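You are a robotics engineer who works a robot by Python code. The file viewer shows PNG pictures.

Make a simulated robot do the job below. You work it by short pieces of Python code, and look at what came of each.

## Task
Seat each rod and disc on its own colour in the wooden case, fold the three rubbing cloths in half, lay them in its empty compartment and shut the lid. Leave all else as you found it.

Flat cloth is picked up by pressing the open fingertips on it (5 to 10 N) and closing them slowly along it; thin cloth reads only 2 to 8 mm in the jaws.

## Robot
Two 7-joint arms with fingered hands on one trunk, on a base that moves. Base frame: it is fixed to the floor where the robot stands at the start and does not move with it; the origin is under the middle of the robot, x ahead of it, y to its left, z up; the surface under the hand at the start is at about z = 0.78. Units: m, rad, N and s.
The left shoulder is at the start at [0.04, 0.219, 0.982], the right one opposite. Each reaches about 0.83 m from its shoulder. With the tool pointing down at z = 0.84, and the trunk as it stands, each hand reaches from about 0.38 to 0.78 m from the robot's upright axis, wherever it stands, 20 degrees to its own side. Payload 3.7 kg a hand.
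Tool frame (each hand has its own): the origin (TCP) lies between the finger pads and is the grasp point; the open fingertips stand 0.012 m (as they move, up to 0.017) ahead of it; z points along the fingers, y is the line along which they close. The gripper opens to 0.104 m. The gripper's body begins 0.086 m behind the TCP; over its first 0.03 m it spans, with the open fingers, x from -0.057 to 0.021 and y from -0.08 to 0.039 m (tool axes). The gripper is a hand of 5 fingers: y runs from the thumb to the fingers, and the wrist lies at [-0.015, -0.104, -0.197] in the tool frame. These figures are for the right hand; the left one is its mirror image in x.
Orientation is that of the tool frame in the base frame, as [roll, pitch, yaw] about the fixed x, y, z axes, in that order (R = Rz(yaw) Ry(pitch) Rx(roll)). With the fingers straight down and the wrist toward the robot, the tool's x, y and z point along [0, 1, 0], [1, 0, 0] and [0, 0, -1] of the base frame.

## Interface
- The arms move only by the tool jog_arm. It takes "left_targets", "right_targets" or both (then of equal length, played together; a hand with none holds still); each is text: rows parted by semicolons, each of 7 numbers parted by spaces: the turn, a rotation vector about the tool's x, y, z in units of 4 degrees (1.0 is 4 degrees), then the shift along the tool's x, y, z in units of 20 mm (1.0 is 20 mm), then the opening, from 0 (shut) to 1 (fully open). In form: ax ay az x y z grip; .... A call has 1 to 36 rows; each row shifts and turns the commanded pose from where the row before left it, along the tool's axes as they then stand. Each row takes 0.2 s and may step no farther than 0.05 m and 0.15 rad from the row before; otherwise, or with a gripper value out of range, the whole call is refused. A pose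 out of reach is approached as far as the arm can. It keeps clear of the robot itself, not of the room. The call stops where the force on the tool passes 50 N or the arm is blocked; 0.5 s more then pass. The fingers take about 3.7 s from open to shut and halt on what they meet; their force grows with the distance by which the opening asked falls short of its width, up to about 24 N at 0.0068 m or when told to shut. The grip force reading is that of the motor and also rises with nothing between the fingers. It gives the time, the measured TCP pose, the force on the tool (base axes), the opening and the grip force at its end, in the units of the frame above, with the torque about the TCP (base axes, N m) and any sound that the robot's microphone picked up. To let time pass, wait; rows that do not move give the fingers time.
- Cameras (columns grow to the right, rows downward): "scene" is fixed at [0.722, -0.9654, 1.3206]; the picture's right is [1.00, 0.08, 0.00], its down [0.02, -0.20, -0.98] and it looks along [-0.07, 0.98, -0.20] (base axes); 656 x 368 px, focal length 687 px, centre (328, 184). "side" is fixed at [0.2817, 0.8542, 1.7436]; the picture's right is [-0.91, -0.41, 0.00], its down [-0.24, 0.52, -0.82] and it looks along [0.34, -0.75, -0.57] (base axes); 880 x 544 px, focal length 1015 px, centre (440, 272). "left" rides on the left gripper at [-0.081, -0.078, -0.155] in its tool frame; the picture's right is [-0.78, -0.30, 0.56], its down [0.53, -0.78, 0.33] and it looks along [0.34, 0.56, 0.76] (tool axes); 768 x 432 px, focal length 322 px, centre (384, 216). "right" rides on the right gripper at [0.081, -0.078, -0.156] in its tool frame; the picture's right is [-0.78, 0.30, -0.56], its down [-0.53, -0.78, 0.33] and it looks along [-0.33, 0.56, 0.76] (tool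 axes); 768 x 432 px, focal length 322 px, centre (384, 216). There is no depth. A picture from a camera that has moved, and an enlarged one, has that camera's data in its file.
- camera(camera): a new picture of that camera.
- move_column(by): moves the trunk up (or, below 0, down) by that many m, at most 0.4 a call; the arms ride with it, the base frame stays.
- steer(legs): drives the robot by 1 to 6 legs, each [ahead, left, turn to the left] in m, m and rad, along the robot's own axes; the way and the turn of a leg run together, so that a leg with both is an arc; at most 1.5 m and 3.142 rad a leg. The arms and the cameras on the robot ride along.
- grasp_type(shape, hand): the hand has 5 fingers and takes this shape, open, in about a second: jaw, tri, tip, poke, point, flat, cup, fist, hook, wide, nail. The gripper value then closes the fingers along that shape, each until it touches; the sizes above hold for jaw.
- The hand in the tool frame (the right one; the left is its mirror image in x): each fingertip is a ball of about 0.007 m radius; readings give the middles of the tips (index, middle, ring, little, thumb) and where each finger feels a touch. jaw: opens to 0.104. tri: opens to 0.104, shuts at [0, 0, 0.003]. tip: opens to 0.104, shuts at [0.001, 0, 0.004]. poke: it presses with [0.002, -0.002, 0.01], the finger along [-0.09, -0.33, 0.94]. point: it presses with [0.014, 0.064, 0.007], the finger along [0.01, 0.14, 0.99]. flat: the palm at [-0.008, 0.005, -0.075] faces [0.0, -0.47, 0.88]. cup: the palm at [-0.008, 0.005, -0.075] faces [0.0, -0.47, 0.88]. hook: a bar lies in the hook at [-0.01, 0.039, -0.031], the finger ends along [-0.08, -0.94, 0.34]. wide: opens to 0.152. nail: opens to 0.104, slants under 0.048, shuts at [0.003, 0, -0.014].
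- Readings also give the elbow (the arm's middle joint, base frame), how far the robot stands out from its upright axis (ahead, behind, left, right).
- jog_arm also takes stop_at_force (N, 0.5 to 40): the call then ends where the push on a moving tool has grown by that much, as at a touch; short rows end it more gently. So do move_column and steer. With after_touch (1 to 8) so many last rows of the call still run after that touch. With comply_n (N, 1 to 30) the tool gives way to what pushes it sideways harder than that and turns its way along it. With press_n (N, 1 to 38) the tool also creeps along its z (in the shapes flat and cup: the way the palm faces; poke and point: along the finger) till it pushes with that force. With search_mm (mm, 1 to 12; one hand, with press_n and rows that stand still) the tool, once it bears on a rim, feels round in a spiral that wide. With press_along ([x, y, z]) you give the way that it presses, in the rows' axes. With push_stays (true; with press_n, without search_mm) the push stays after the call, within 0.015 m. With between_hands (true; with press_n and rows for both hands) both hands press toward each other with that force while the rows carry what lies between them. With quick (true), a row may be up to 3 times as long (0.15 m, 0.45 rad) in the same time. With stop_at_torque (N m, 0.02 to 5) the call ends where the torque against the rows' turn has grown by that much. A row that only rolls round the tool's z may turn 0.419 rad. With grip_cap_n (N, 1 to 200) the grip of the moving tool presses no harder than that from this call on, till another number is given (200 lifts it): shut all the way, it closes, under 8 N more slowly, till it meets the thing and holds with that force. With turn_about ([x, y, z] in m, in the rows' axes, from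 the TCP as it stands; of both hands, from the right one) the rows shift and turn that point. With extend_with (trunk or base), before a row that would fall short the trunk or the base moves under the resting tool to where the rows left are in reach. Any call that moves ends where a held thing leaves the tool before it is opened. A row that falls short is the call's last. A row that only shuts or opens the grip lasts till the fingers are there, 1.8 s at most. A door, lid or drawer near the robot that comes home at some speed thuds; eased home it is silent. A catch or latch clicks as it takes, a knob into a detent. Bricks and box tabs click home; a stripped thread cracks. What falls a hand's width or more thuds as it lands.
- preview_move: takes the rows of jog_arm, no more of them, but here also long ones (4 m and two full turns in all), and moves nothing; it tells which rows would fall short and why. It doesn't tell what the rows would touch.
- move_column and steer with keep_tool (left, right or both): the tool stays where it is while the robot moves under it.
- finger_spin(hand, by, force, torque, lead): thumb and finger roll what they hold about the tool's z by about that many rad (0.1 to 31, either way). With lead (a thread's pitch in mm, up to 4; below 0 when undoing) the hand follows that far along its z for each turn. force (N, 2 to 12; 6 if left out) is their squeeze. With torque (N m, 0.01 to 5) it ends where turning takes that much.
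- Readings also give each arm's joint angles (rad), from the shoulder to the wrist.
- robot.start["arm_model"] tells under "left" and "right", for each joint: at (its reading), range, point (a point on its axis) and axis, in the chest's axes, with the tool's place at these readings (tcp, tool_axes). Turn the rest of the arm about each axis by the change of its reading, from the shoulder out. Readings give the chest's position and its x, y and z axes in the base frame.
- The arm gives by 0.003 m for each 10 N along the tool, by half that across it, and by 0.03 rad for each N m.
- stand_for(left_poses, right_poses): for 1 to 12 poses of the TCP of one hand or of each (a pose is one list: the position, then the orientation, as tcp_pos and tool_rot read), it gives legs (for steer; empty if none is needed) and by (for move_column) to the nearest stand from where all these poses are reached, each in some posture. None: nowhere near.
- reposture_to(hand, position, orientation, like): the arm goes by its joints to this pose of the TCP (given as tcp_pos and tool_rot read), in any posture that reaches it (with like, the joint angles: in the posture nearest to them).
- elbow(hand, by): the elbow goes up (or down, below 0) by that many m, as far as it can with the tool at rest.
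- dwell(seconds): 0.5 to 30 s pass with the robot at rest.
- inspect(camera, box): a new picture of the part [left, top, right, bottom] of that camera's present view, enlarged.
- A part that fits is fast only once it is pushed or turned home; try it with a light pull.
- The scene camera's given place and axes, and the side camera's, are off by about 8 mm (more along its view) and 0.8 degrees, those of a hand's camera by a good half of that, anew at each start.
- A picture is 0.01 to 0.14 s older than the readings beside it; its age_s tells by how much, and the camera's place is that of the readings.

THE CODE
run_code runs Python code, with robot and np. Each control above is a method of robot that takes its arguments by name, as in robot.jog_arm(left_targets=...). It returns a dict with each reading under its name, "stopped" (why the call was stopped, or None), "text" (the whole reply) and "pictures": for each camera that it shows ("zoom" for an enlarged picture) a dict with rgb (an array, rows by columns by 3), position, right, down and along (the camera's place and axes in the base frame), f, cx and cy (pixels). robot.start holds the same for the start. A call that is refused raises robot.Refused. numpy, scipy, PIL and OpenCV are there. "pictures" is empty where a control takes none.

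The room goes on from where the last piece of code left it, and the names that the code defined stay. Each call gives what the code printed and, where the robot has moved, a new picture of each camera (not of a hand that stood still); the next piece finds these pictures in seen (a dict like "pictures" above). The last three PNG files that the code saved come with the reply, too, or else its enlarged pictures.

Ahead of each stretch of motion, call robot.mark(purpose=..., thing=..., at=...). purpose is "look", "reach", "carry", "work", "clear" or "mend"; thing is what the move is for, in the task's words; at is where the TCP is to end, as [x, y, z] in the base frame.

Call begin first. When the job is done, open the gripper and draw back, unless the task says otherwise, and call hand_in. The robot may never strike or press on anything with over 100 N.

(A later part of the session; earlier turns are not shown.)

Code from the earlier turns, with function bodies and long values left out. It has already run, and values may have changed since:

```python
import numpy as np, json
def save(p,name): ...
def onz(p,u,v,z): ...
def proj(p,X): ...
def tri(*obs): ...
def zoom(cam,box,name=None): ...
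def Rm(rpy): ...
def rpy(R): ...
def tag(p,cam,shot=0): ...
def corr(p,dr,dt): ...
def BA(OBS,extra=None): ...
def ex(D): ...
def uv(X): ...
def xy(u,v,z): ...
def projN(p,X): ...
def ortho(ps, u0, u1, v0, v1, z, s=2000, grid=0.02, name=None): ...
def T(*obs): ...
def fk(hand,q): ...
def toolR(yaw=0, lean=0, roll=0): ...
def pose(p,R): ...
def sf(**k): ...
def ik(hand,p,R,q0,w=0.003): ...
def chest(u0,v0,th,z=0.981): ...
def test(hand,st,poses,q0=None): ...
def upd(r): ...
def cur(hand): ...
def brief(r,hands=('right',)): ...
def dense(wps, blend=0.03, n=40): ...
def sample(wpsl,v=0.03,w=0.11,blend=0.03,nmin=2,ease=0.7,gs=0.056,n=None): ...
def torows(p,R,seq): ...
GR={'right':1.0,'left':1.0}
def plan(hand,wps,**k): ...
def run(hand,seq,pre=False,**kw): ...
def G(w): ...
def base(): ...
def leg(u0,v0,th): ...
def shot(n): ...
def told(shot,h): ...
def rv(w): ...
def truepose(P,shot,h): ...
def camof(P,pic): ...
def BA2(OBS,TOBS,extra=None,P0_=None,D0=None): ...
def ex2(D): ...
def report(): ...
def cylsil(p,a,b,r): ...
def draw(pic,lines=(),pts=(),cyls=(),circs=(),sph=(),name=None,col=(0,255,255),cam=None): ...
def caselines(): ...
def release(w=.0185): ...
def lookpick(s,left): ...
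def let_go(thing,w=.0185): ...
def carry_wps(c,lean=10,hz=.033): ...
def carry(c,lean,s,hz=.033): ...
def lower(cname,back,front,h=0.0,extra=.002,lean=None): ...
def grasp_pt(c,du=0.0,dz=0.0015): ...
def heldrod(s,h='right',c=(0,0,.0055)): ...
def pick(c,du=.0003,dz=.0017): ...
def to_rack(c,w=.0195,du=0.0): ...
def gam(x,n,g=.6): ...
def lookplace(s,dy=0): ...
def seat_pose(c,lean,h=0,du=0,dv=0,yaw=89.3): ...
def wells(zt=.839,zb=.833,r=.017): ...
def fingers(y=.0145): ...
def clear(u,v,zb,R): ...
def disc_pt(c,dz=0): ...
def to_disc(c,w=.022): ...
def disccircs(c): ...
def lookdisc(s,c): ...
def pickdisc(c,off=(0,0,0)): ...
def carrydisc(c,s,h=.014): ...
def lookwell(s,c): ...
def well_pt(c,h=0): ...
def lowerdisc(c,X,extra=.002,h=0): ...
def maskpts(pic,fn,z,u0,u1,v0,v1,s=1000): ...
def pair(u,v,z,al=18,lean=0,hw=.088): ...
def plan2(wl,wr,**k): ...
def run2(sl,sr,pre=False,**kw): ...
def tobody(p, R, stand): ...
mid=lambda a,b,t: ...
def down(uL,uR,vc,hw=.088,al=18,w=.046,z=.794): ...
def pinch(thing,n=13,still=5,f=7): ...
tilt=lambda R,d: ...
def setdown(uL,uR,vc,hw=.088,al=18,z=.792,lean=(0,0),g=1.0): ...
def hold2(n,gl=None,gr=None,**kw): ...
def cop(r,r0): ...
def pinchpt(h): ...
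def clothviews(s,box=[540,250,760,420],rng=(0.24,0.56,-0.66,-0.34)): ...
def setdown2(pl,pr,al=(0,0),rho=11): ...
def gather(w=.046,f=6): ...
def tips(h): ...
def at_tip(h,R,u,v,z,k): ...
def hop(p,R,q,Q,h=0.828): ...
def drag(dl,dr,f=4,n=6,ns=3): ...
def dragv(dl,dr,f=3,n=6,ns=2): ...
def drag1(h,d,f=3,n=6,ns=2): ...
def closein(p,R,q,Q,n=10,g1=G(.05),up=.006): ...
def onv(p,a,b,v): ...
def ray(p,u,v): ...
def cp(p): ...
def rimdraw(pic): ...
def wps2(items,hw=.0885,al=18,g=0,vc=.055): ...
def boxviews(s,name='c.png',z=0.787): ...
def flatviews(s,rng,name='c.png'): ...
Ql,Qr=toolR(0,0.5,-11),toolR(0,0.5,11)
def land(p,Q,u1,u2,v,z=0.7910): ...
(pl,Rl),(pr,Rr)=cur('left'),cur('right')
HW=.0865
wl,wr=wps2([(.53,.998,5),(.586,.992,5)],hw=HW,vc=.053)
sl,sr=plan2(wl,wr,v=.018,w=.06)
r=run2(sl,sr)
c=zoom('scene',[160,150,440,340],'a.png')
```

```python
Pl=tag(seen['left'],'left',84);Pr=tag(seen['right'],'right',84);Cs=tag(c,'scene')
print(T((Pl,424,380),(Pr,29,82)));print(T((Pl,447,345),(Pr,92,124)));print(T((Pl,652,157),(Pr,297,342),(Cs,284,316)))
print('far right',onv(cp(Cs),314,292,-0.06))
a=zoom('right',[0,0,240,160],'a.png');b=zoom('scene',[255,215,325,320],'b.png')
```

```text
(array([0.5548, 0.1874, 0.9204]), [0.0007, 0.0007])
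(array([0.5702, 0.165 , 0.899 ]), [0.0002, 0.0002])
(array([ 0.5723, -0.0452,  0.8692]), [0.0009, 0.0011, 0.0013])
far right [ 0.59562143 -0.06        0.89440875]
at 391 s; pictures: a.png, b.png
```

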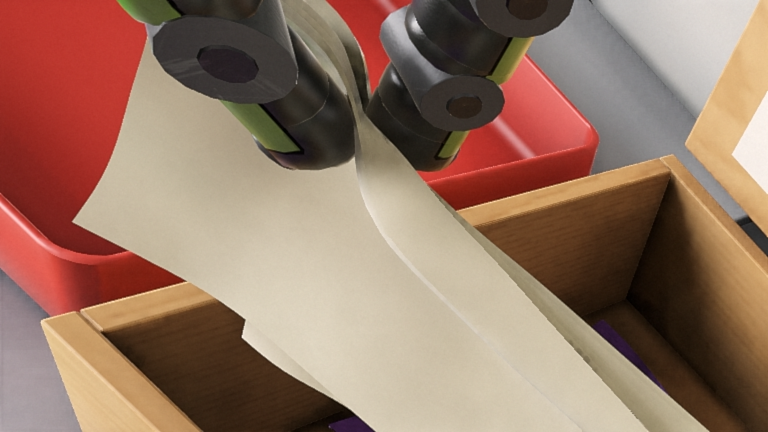

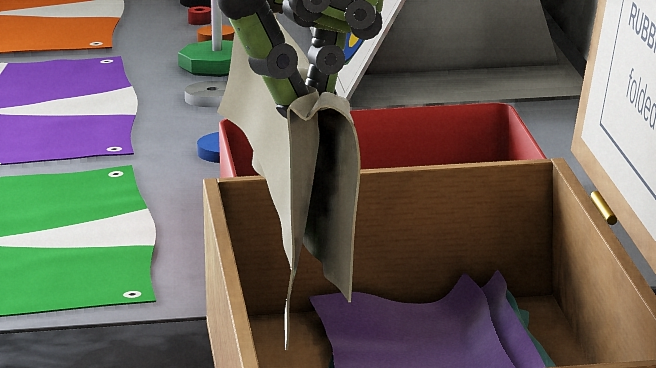

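```python
wl,wr=wps2([(.609,.97,5),(.608,.92,5),(.623,.888,6),(.662,.847,10),(.693,.817,12)],hw=HW,vc=.051)
sl,sr=plan2(wl,wr,v=.014,w=.06,blend=.015)
r=run2(sl,sr)
shot(85);Pl,Pr=boxviews(85,z=0.795)
c=zoom('side',[330,420,500,544],'a.png');b=zoom('scene',[240,250,400,340],'b.png')
```

```text
stopped: None | t 394.4
left uvz [0.6935 0.137  0.8168] y [ 0.931 -0.302  0.205] z [ 0.194 -0.065 -0.979] F [-0.5 -0.4  0.2] T [-0.   -0.06  0.02] open 0.0006 gf 7.2
right uvz [ 0.6932 -0.0342  0.8169] y [0.932 0.3   0.204] z [ 0.193  0.065 -0.979] F [-0.6  0.6 -0.2] T [ 0.01 -0.08 -0.05] open 0.0 gf 7.0
   left joints allow a turn about the tool's z of: [0.698, -1.222]
   right joints allow a turn about the tool's z of: [1.222, -0.698]
at 394 s; pictures: scene, right, left, side, c.png, a.png, b.png
```

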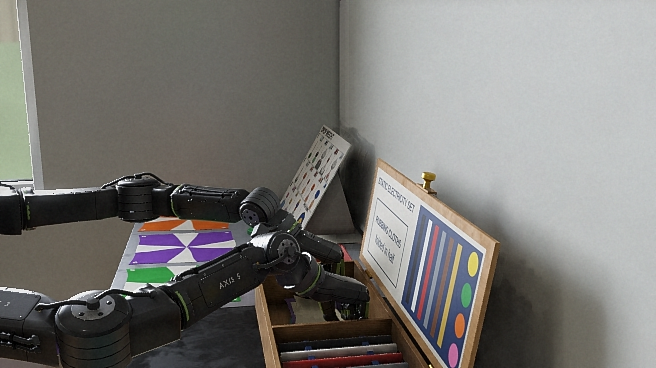

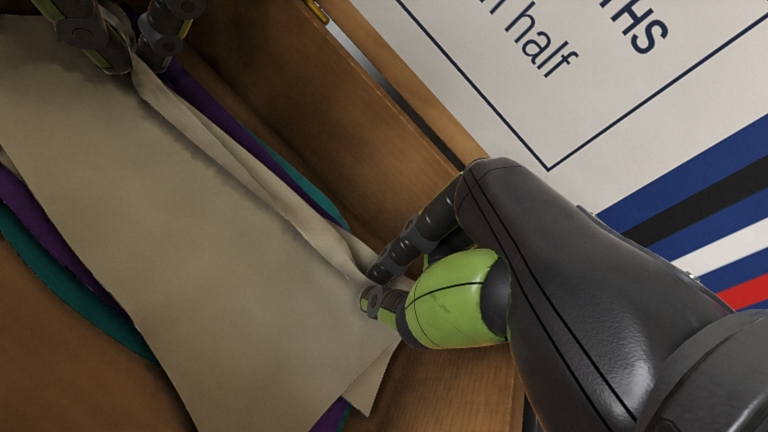

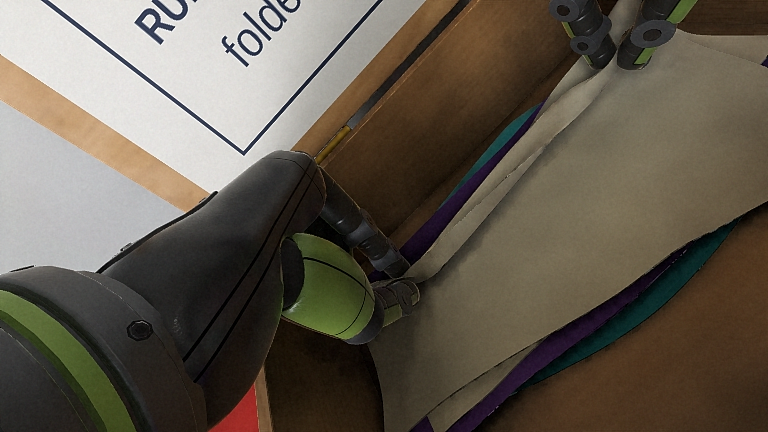

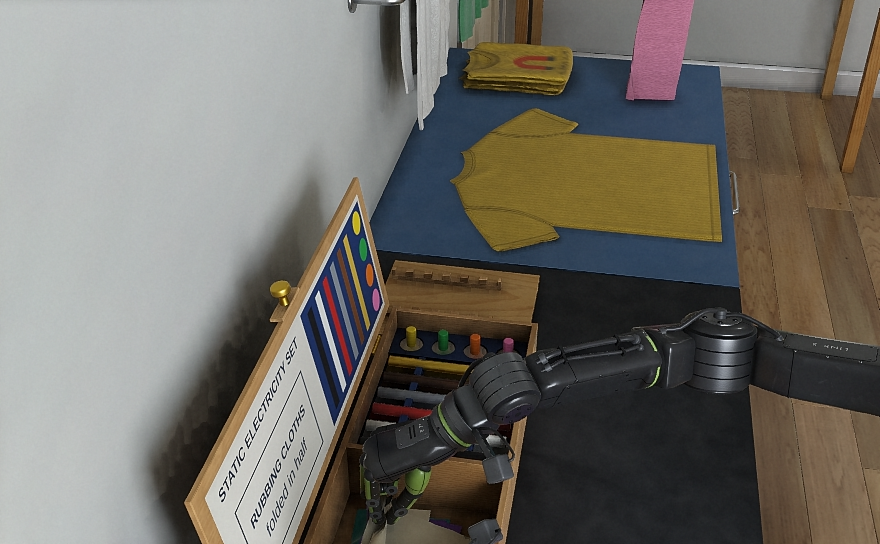

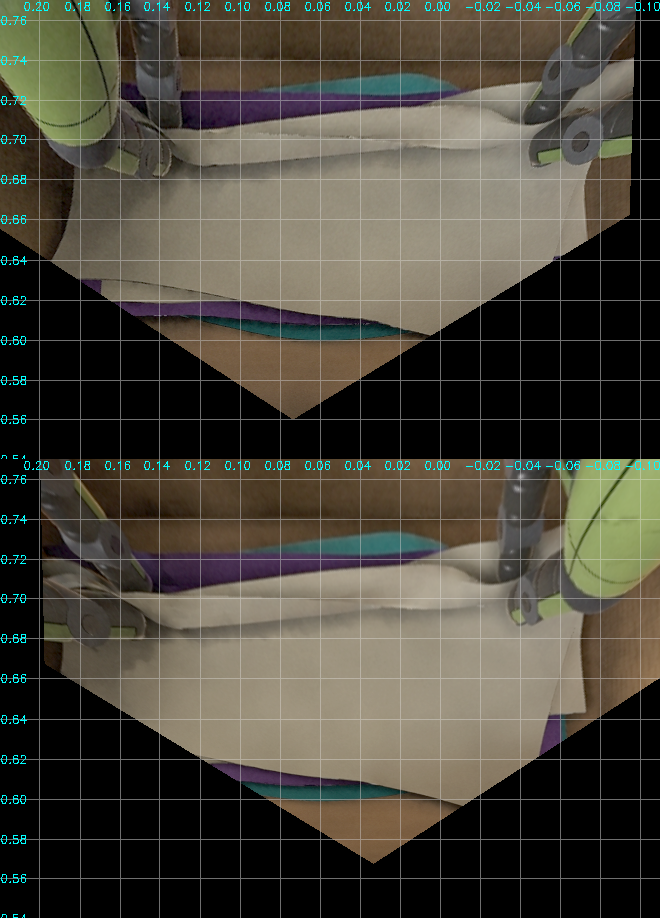

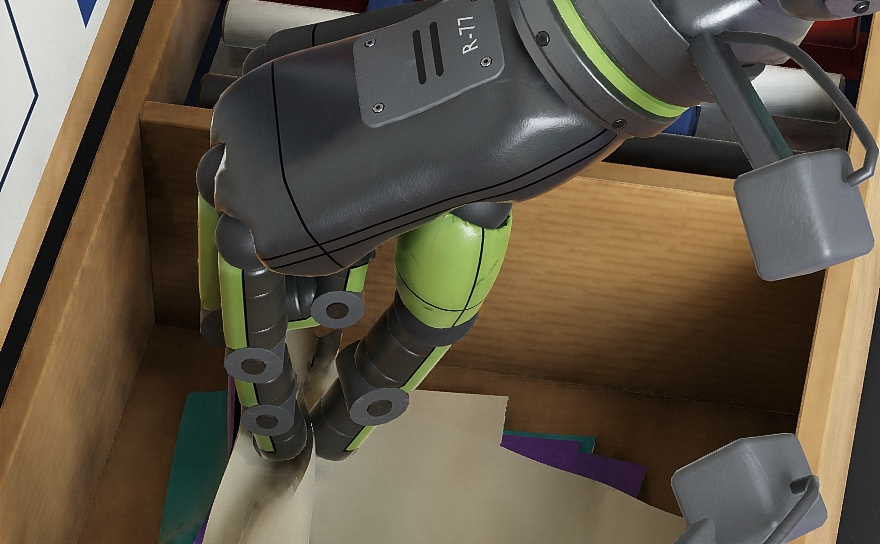

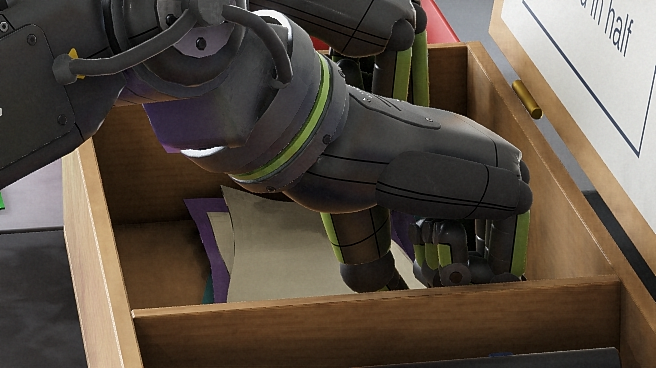

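```python
(pl,Rl),(pr,Rr)=cur('left'),cur('right')
ql,qr=xy(.694,.134,.818),xy(.728,-.034,.820)
robot.mark(purpose='work',thing='beige rubbing cloth',at=list(map(float,qr)))
sl,sr=plan2([(ql,toolR(-18,12),0)],[(qr,toolR(16,22),0)],v=.007,w=.04)
run2(sl,sr,pre=True)
r=run2(sl,sr,stop_at_force=4)
shot(86);Pl,Pr=boxviews(86,z=0.795)
c=zoom('side',[330,420,500,544],'a.png');b=zoom('scene',[240,250,400,340],'b.png')
```

```text
6 rows; every row is in reach
left fingertips at the last pose, as now bent (base frame): [[0.643, 0.294, 0.815], [0.627, 0.307, 0.875], [0.625, 0.323, 0.882], [0.624, 0.335, 0.886], [0.628, 0.297, 0.812]]
right fingertips at the last pose, as now bent (base frame): [[0.72, 0.147, 0.818], [0.698, 0.122, 0.873], [0.703, 0.106, 0.88], [0.705, 0.094, 0.883], [0.709, 0.139, 0.813]]
stopped: None | t 396.2
left uvz [0.6937 0.1342 0.8177] y [ 0.931 -0.302  0.205] z [ 0.194 -0.065 -0.979] F [ 0.2 -1.6 -0.1] T [ 0.   -0.03  0.03] open 0.0004 gf 7.6
right uvz [ 0.7285 -0.0334  0.8204] y [0.887 0.26  0.381] z [ 0.365  0.109 -0.925] F [-1.   1.7  0. ] T [-0.   -0.02 -0.05] open 0.0 gf 7.1
   left joints allow a turn about the tool's z of: [0.698, -1.222]
   right joints allow a turn about the tool's z of: [1.222, -0.175]
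at 397 s; pictures: scene, right, side, c.png, a.png, b.png
```

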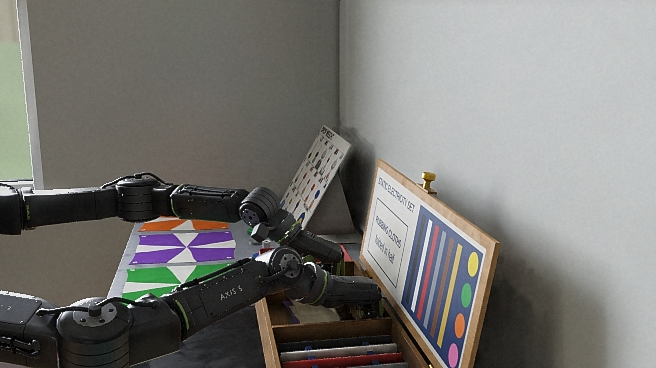

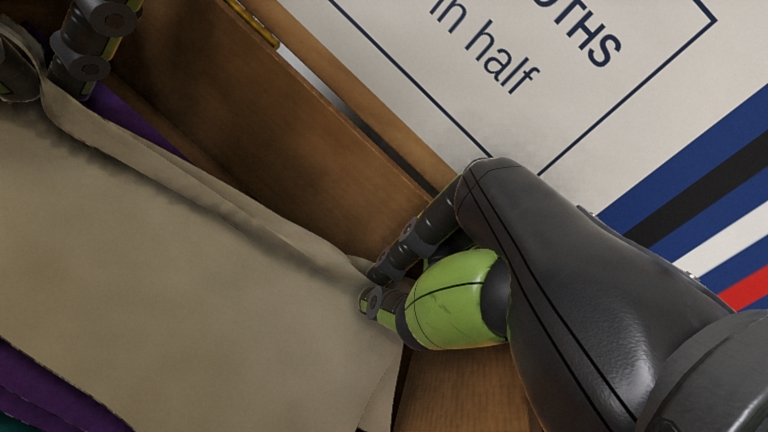

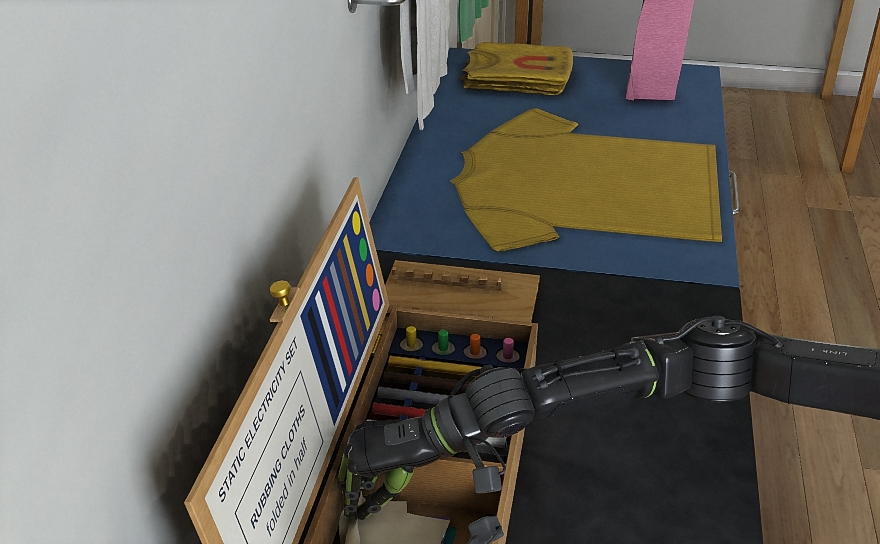

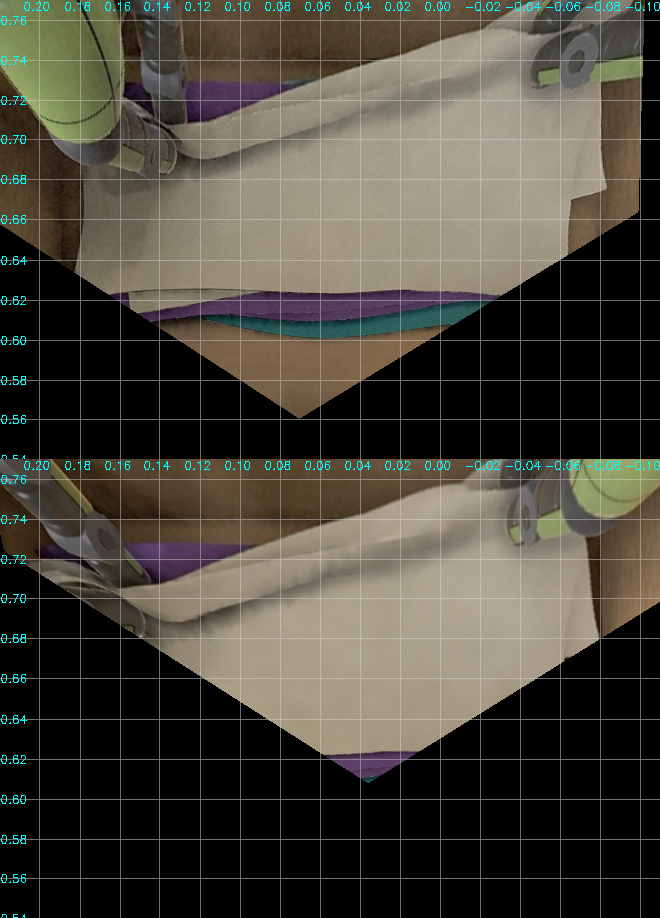

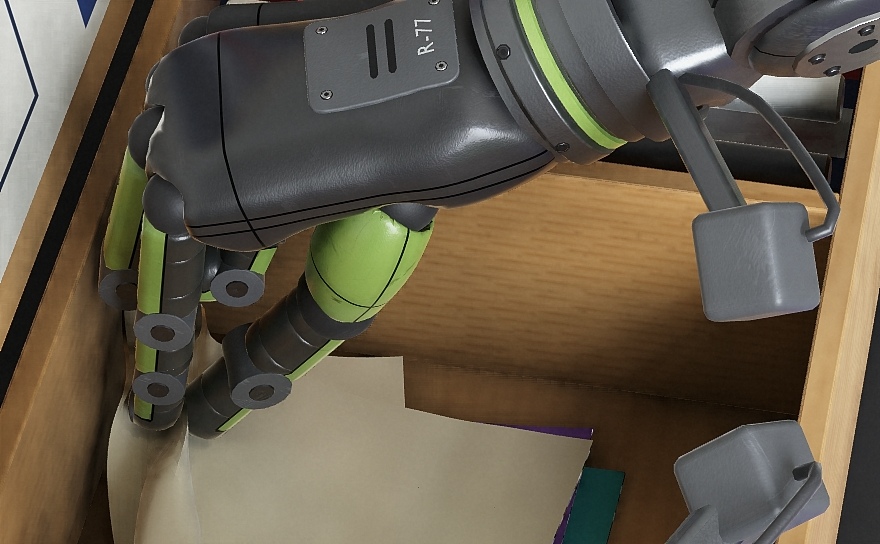

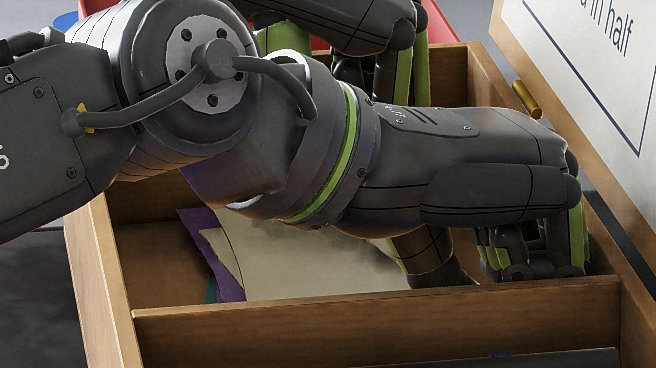

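```python
wl=[(xy(.665,.136,.865),toolR(-18,10),0),(xy(.645,.137,.925),toolR(-18,8),0),(xy(.68,.137,.955),toolR(-18,14),0),(xy(.722,.137,.945),toolR(-18,22),0)]
wr=[(xy(.690,-.034,.872),toolR(17,15),0),(xy(.655,-.035,.935),toolR(18,8),0),(xy(.68,-.035,.965),toolR(18,14),0),(xy(.722,-.034,.96),toolR(18,22),0)]
robot.mark(purpose='mend',thing='beige rubbing cloth',at=list(map(float,xy(.635,.137,.82))))
sl,sr=plan2(wl,wr,v=.015,w=.06,blend=.02)
run2(sl,sr,pre=True)
r=run2(sl,sr)
shot(87)
b=zoom('scene',[255,225,395,335],'b.png');c=zoom('side',[320,400,500,544],'a.png')
```

```text
16 rows; every row is in reach
left fingertips at the last pose, as now bent (base frame): [[0.669, 0.303, 0.943], [0.643, 0.317, 0.999], [0.64, 0.333, 1.005], [0.639, 0.345, 1.009], [0.655, 0.306, 0.937]]
right fingertips at the last pose, as now bent (base frame): [[0.712, 0.145, 0.958], [0.693, 0.12, 1.013], [0.698, 0.104, 1.02], [0.701, 0.092, 1.023], [0.702, 0.136, 0.952]]
stopped: None | t 400.7
left uvz [0.7215 0.1367 0.9456] y [ 0.88  -0.286  0.378] z [ 0.359 -0.117 -0.926] F [-0.3 -0.3  0. ] T [-0.02 -0.04  0.01] open 0.0004 gf 7.6
right uvz [ 0.7222 -0.0347  0.9598] y [0.885 0.286 0.368] z [ 0.351  0.111 -0.93 ] F [-0.4  0.4 -0.4] T [ 0.01 -0.05 -0.05] open 0.0 gf 6.6
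   left joints allow a turn about the tool's z of: [0.698, -1.222]
   right joints allow a turn about the tool's z of: [1.222, -0.524]
at 401 s; pictures: scene, right, left, side, b.png, a.png
```

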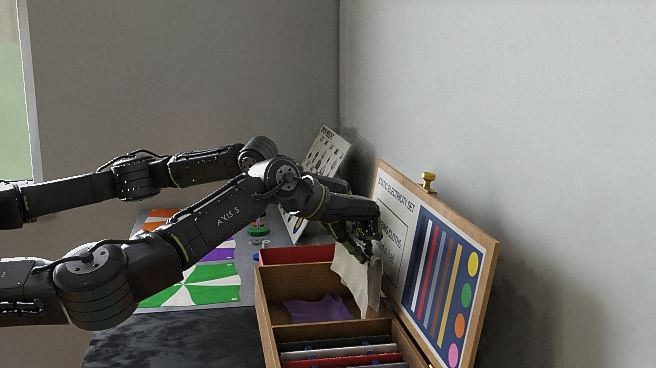

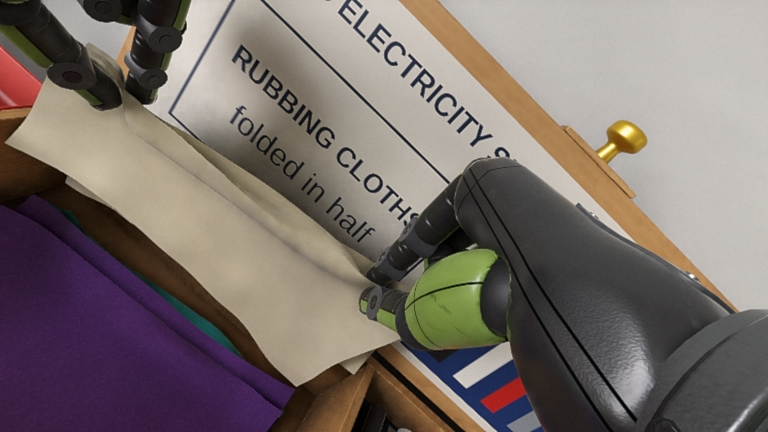

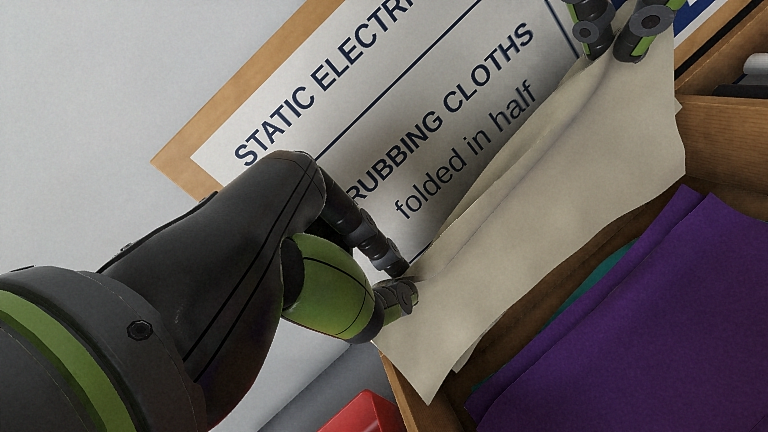

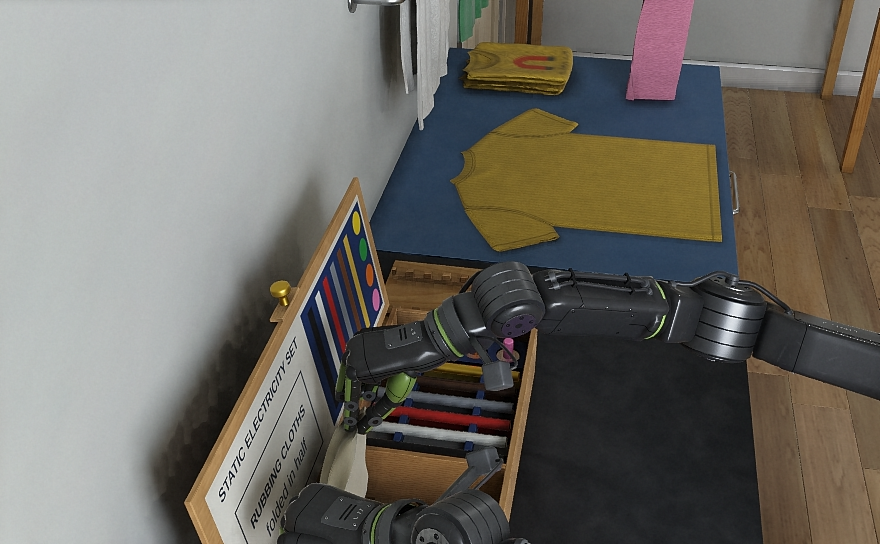

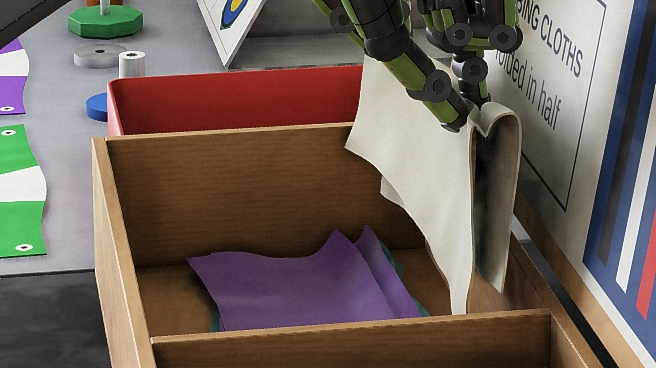

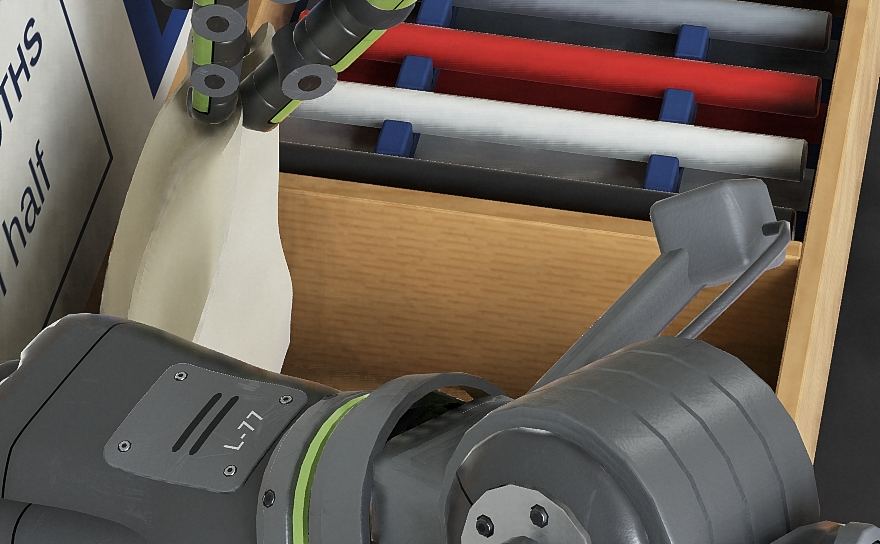

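```python
Pl=tag(seen['left'],'left',87);Pr=tag(seen['right'],'right',87);Cs=tag(b,'scene')
print(T((Pl,428,404),(Pr,4,143),(Cs,346,148)));print(T((Pl,457,373),(Pr,66,181)));print(T((Pl,685,176),(Pr,296,386)));print(T((Pr,354,372),(Cs,503,292)))
x=np.vstack([ortho([cp(p)],0.54,0.77,-0.11,0.22,0.795,s=2000,grid=.02) for p in(Pl,Pr)]);gam(x,'c.png',.6)
```

```text
(array([0.701 , 0.1884, 0.8561]), [0.0028, 0.0042, 0.0017])
(array([0.7099, 0.1588, 0.8498]), [0.0001, 0.0001])
(array([ 0.7151, -0.0526,  0.8382]), [0.0009, 0.0009])
(array([ 0.7338, -0.0769,  0.8704]), [0.0004, 0.0004])
at 401 s; pictures: c.png
```

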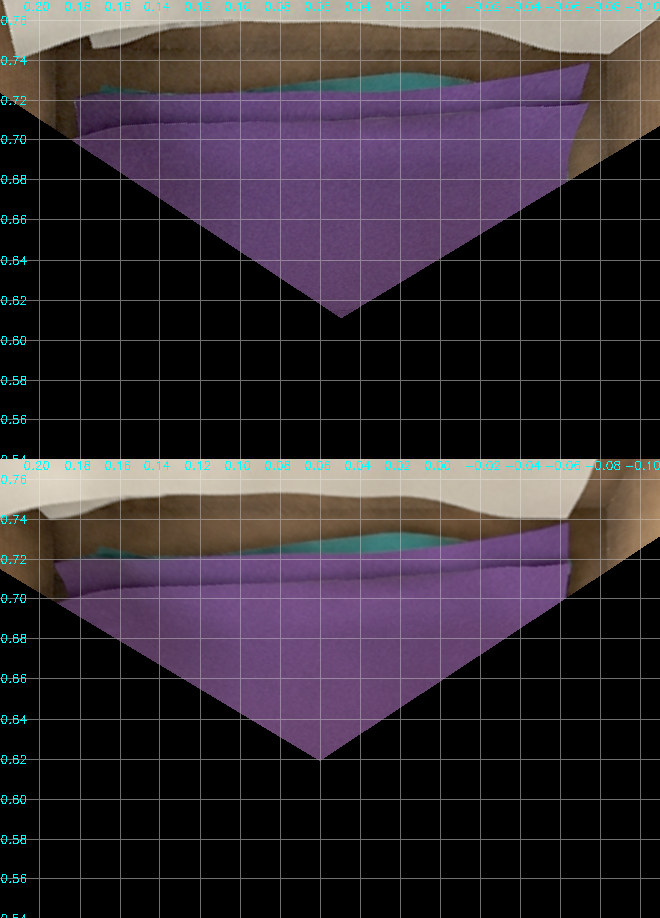

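```python
wl=[(xy(.722,.135,.905),toolR(-18,22),0),(xy(.695,.135,.885),toolR(-18,18),0),(xy(.655,.135,.852),toolR(-18,9),0),(xy(.632,.135,.819),toolR(-18,3),0)]
wr=[(xy(.722,-.035,.925),toolR(18,22),0),(xy(.697,-.035,.903),toolR(18,18),0),(xy(.655,-.035,.862),toolR(18,9),0),(xy(.632,-.0355,.819),toolR(18,3),0)]
sl,sr=plan2(wl,wr,v=.013,w=.06,blend=.015)
r=run2(sl,sr)
shot(88);Pl,Pr=boxviews(88,z=0.80)
c=zoom('side',[340,420,520,544],'a.png');b=zoom('scene',[240,250,400,340],'b.png')
```

```text
stopped: None | t 405.6
left uvz [0.6322 0.1353 0.8188] y [ 0.951 -0.304  0.051] z [ 0.048 -0.017 -0.999] F [-0.2 -0.  -0.1] T [-0.02 -0.04  0.01] open 0.0004 gf 6.7
right uvz [ 0.6323 -0.034   0.8183] y [0.951 0.304 0.06 ] z [ 0.055  0.025 -0.998] F [-0.5  0.2 -0.4] T [ 0.01 -0.08 -0.03] open 0.0 gf 6.5
   left joints allow a turn about the tool's z of: [1.047, -1.571]
   right joints allow a turn about the tool's z of: [1.571, -1.047]
at 406 s; pictures: scene, right, left, side, c.png, a.png, b.png
```

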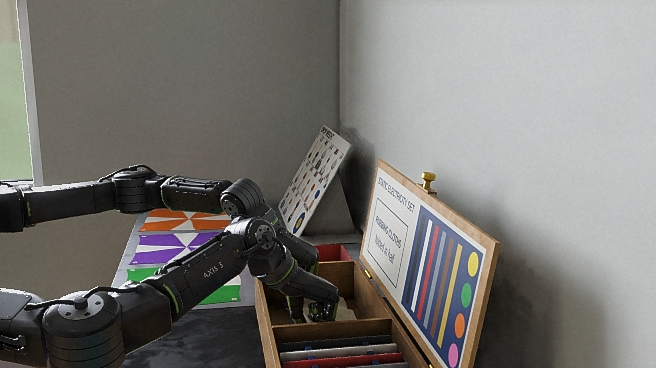

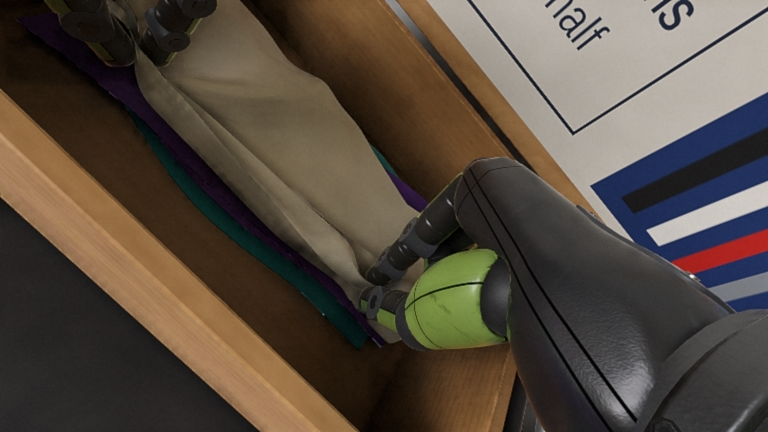

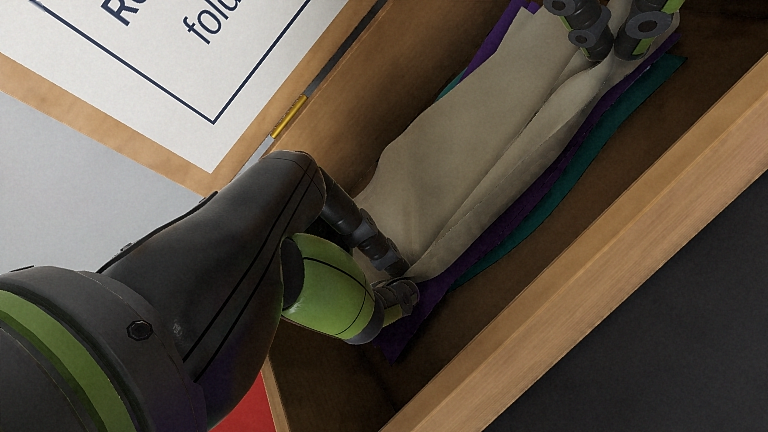

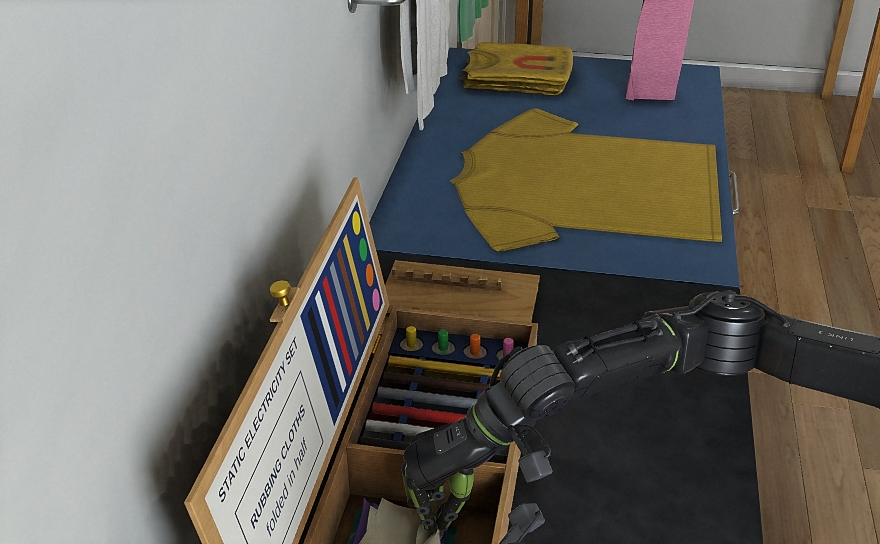

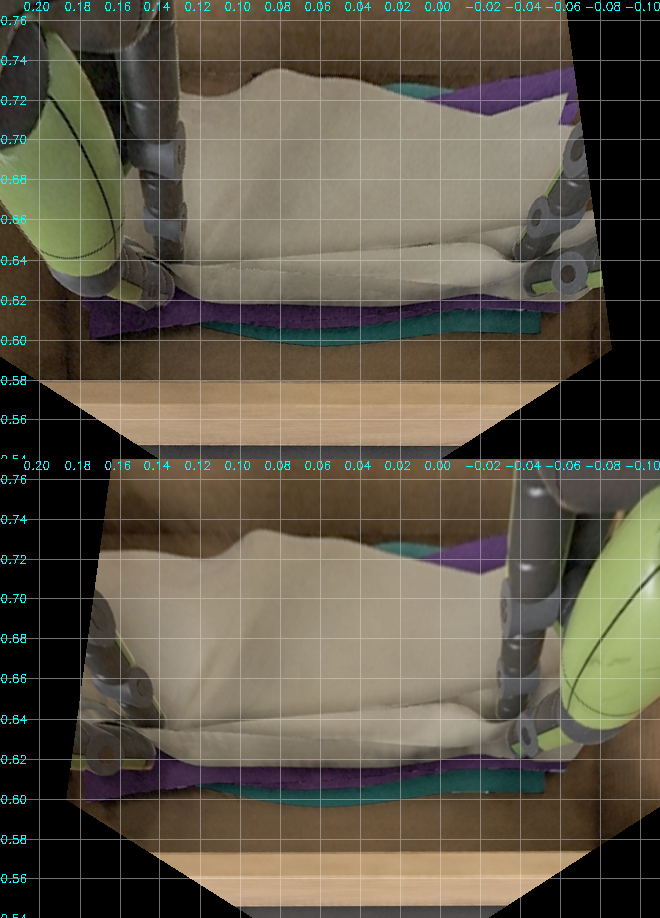

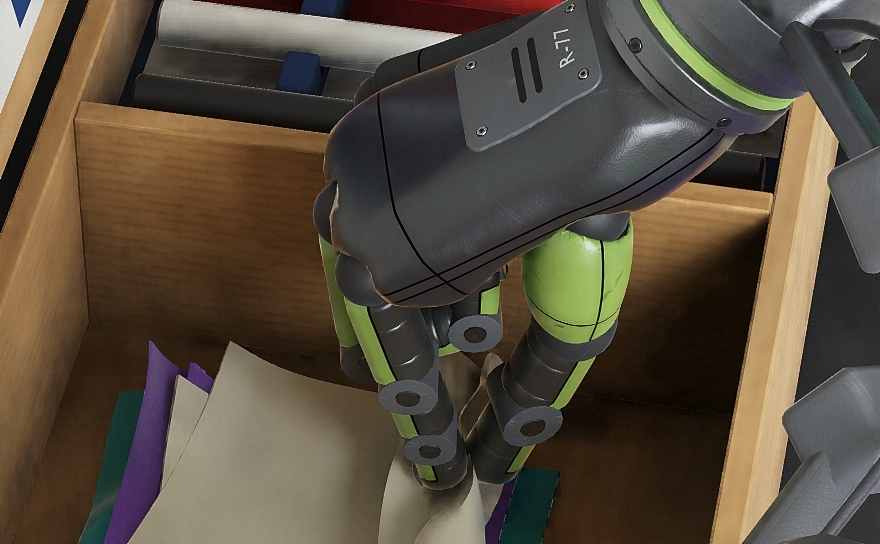

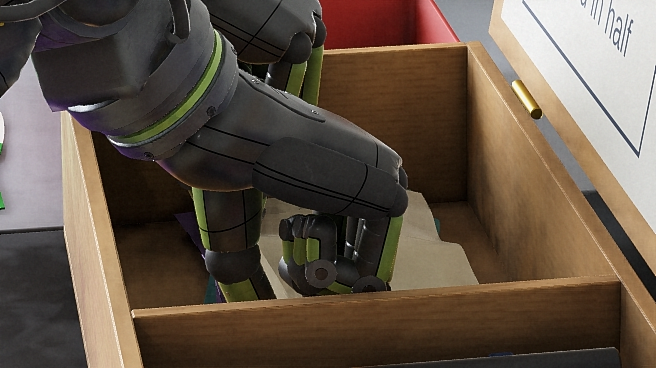

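```python
a=zoom('right',[20,0,320,170],'a.png');b=zoom('left',[290,170,470,380],'b.png');c=zoom('scene',[280,280,370,330],'c.png')
gam(a['rgb'],'a.png',.55);gam(b['rgb'],'b.png',.55);gam(c['rgb'],'c.png',.6)
```

```text
at 406 s; pictures: a.png, b.png, c.png
```

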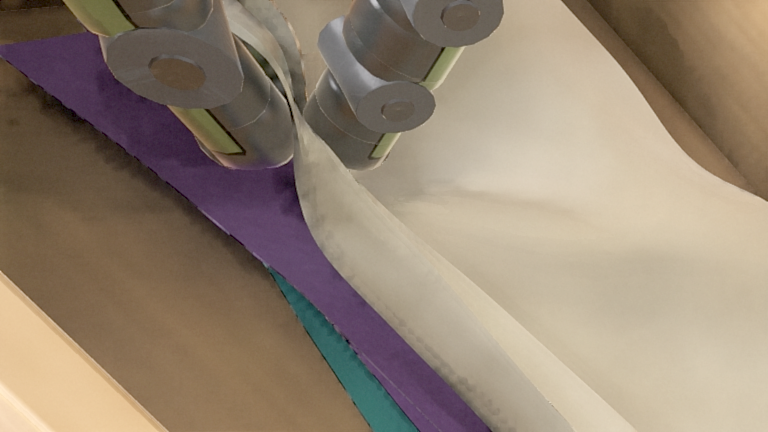

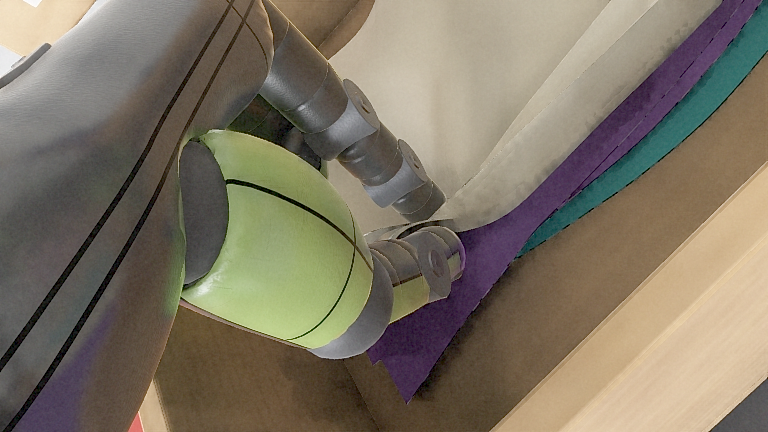

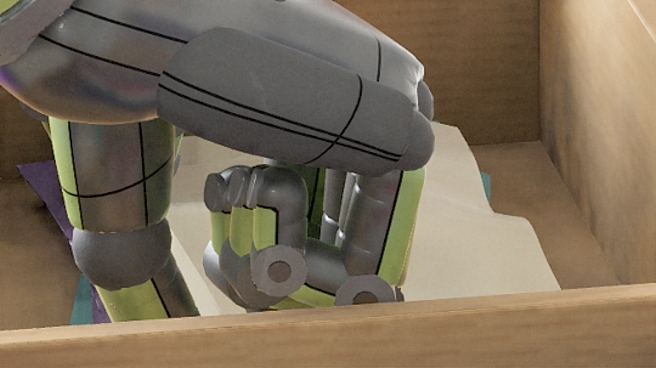

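```python
robot.mark(purpose='clear',thing='beige rubbing cloth',at=list(map(float,xy(0.62,0.135,0.95))))
wl,wr=wps2([(.625,.821,2,G(.022))],hw=.085,vc=.0505)
sl,sr=plan2(wl,wr,v=.011,w=.06,n=5)
r=run2(sl,sr)
wl,wr=wps2([(.622,.86,2,G(.024)),(.62,.95,4,G(.04))],hw=.087,vc=.0505)
sl,sr=plan2(wl,wr,v=.022,w=.06)
r=run2(sl,sr)
shot(89);Pl,Pr=boxviews(89,z=0.80)
c=zoom('side',[330,420,510,544],'a.png');b=zoom('scene',[265,270,385,338],'b.png')
```

```text
stopped: None | t 407.0
left uvz [0.6249 0.1357 0.8209] y [ 0.949 -0.312  0.042] z [ 0.041 -0.008 -0.999] F [-0.3  0.2  0.1] T [-0.03 -0.02 -0.01] open 0.0245 gf 0.0
right uvz [ 0.6257 -0.034   0.8219] y [0.95  0.31  0.037] z [ 0.036  0.009 -0.999] F [-0.4  0.5 -0.4] T [-0.05 -0.07 -0.06] open 0.0207 gf 0.1
   left joints allow a turn about the tool's z of: [1.047, -1.571]
   right joints allow a turn about the tool's z of: [1.571, -1.047]
stopped: None | t 408.9
left uvz [0.6203 0.1378 0.9502] y [ 0.949 -0.31   0.06 ] z [ 0.057 -0.018 -0.998] F [-0.3  0.3 -0.1] T [-0.05 -0.05 -0.02] open 0.041 gf 0.0
right uvz [ 0.6194 -0.0367  0.9501] y [0.948 0.311 0.063] z [ 0.059  0.021 -0.998] F [-0.5 -0.2 -0.7] T [ 0.06 -0.1  -0.02] open 0.0386 gf 0.0
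   left joints allow a turn about the tool's z of: [1.047, -1.571]
   right joints allow a turn about the tool's z of: [1.571, -1.047]
at 409 s; pictures: scene, right, left, side, c.png, a.png, b.png
```

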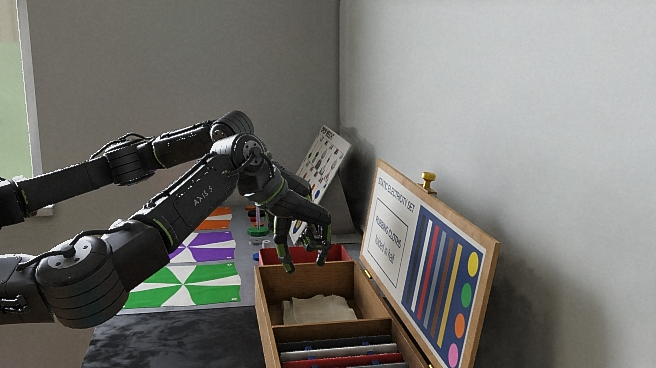

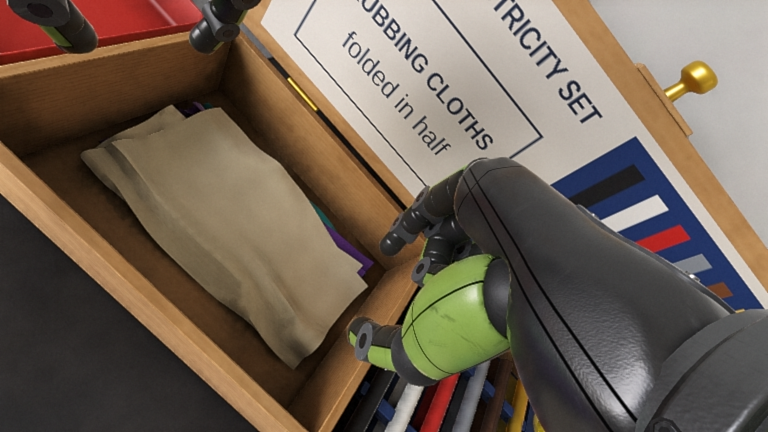

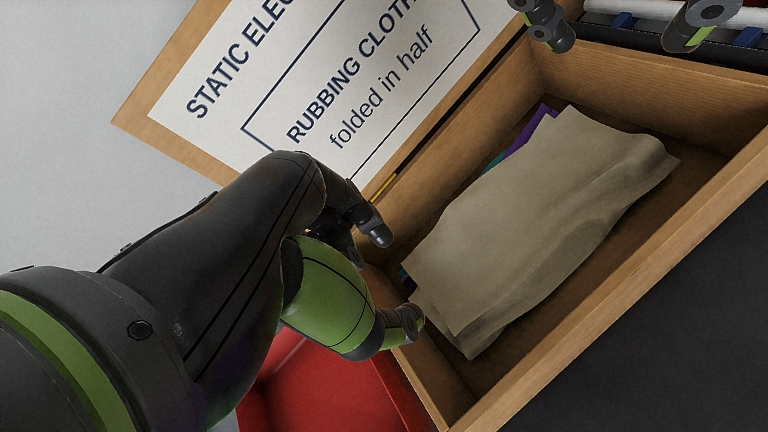

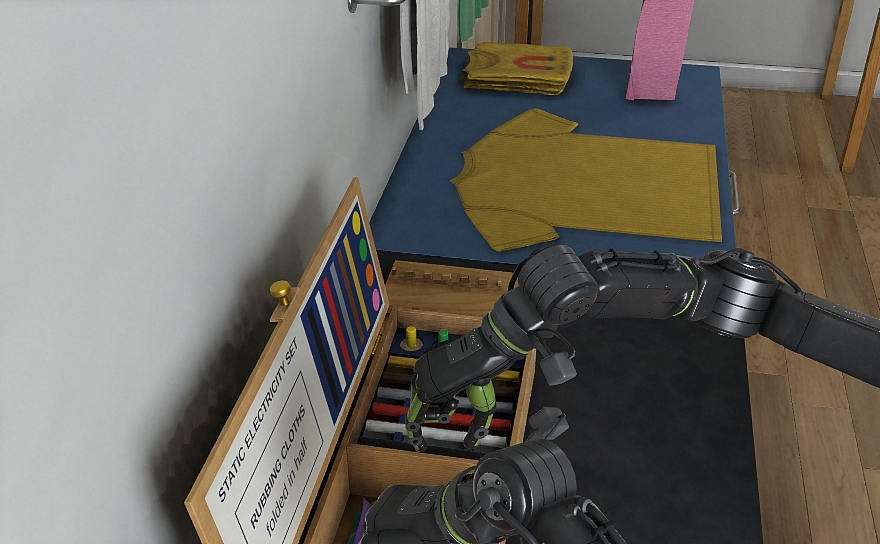

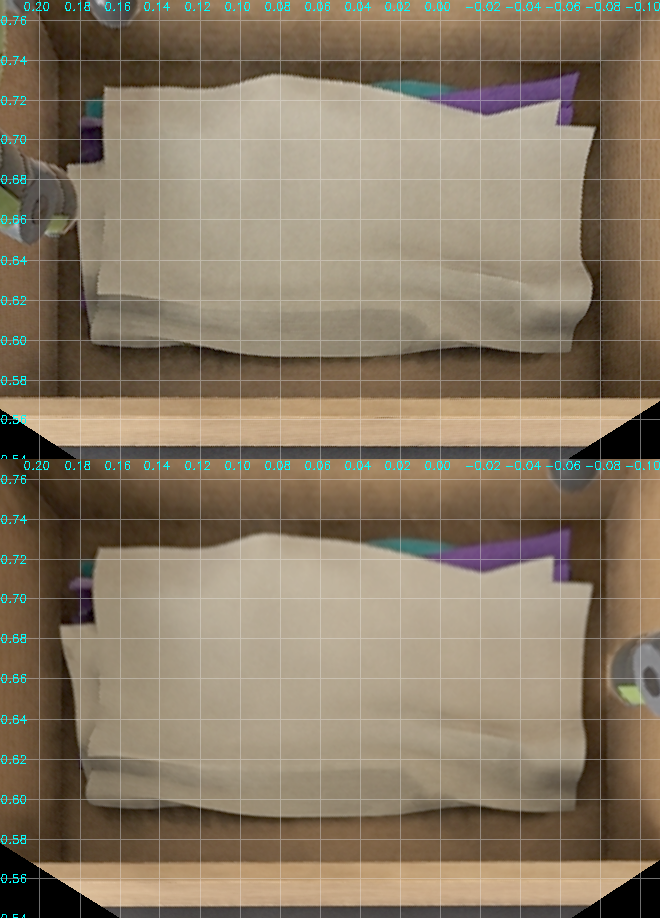

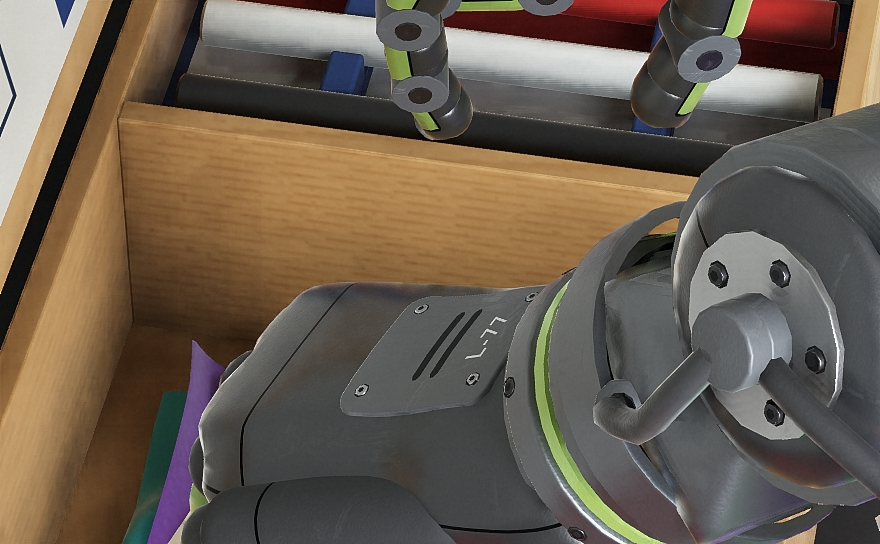

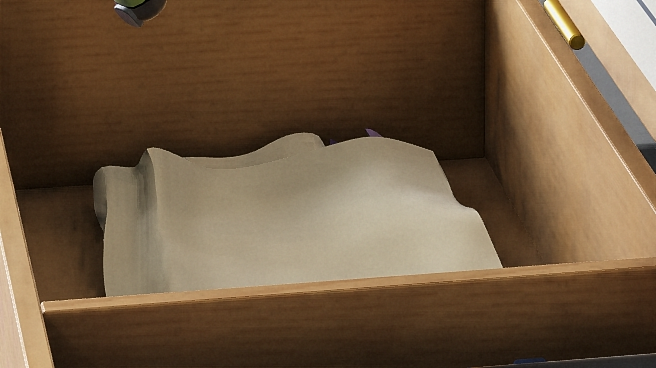

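```python
a=tag(zoom('left',[370,240,560,380],'a.png'),'left',89);b=tag(zoom('right',[60,80,260,220],'b.png'),'right',89)
gam(a['rgb'],'a.png',.6);gam(b['rgb'],'b.png',.6)
for n,o in dict(topcrest=((453,337),(110,141)),flap=((471,361),(82,152)),topcorner=((402,264),(218,108)),botcorner=((409,299),(172,104)),Rtop=((569,105),(366,286)),Rbot=((546,113),(361,263)),Rfold=((681,160),(294,368))).items():
    print(n,T((Pl,*o[0]),(Pr,*o[1])))
```

```text
topcrest (array([0.6159, 0.1671, 0.8193]), [0.001, 0.001])
flap (array([0.5956, 0.1699, 0.8126]), [0.0013, 0.0013])
topcorner (array([0.7128, 0.1625, 0.8156]), [0.0007, 0.0007])
botcorner (array([0.6763, 0.1796, 0.8182]), [0.0003, 0.0003])
Rtop (array([ 0.6994, -0.0711,  0.8099]), [0.0003, 0.0003])
Rbot (array([ 0.7029, -0.0473,  0.826 ]), [0.0005, 0.0005])
Rfold (array([ 0.5964, -0.0679,  0.7957]), [0.0005, 0.0005])
at 409 s; pictures: a.png, b.png
```

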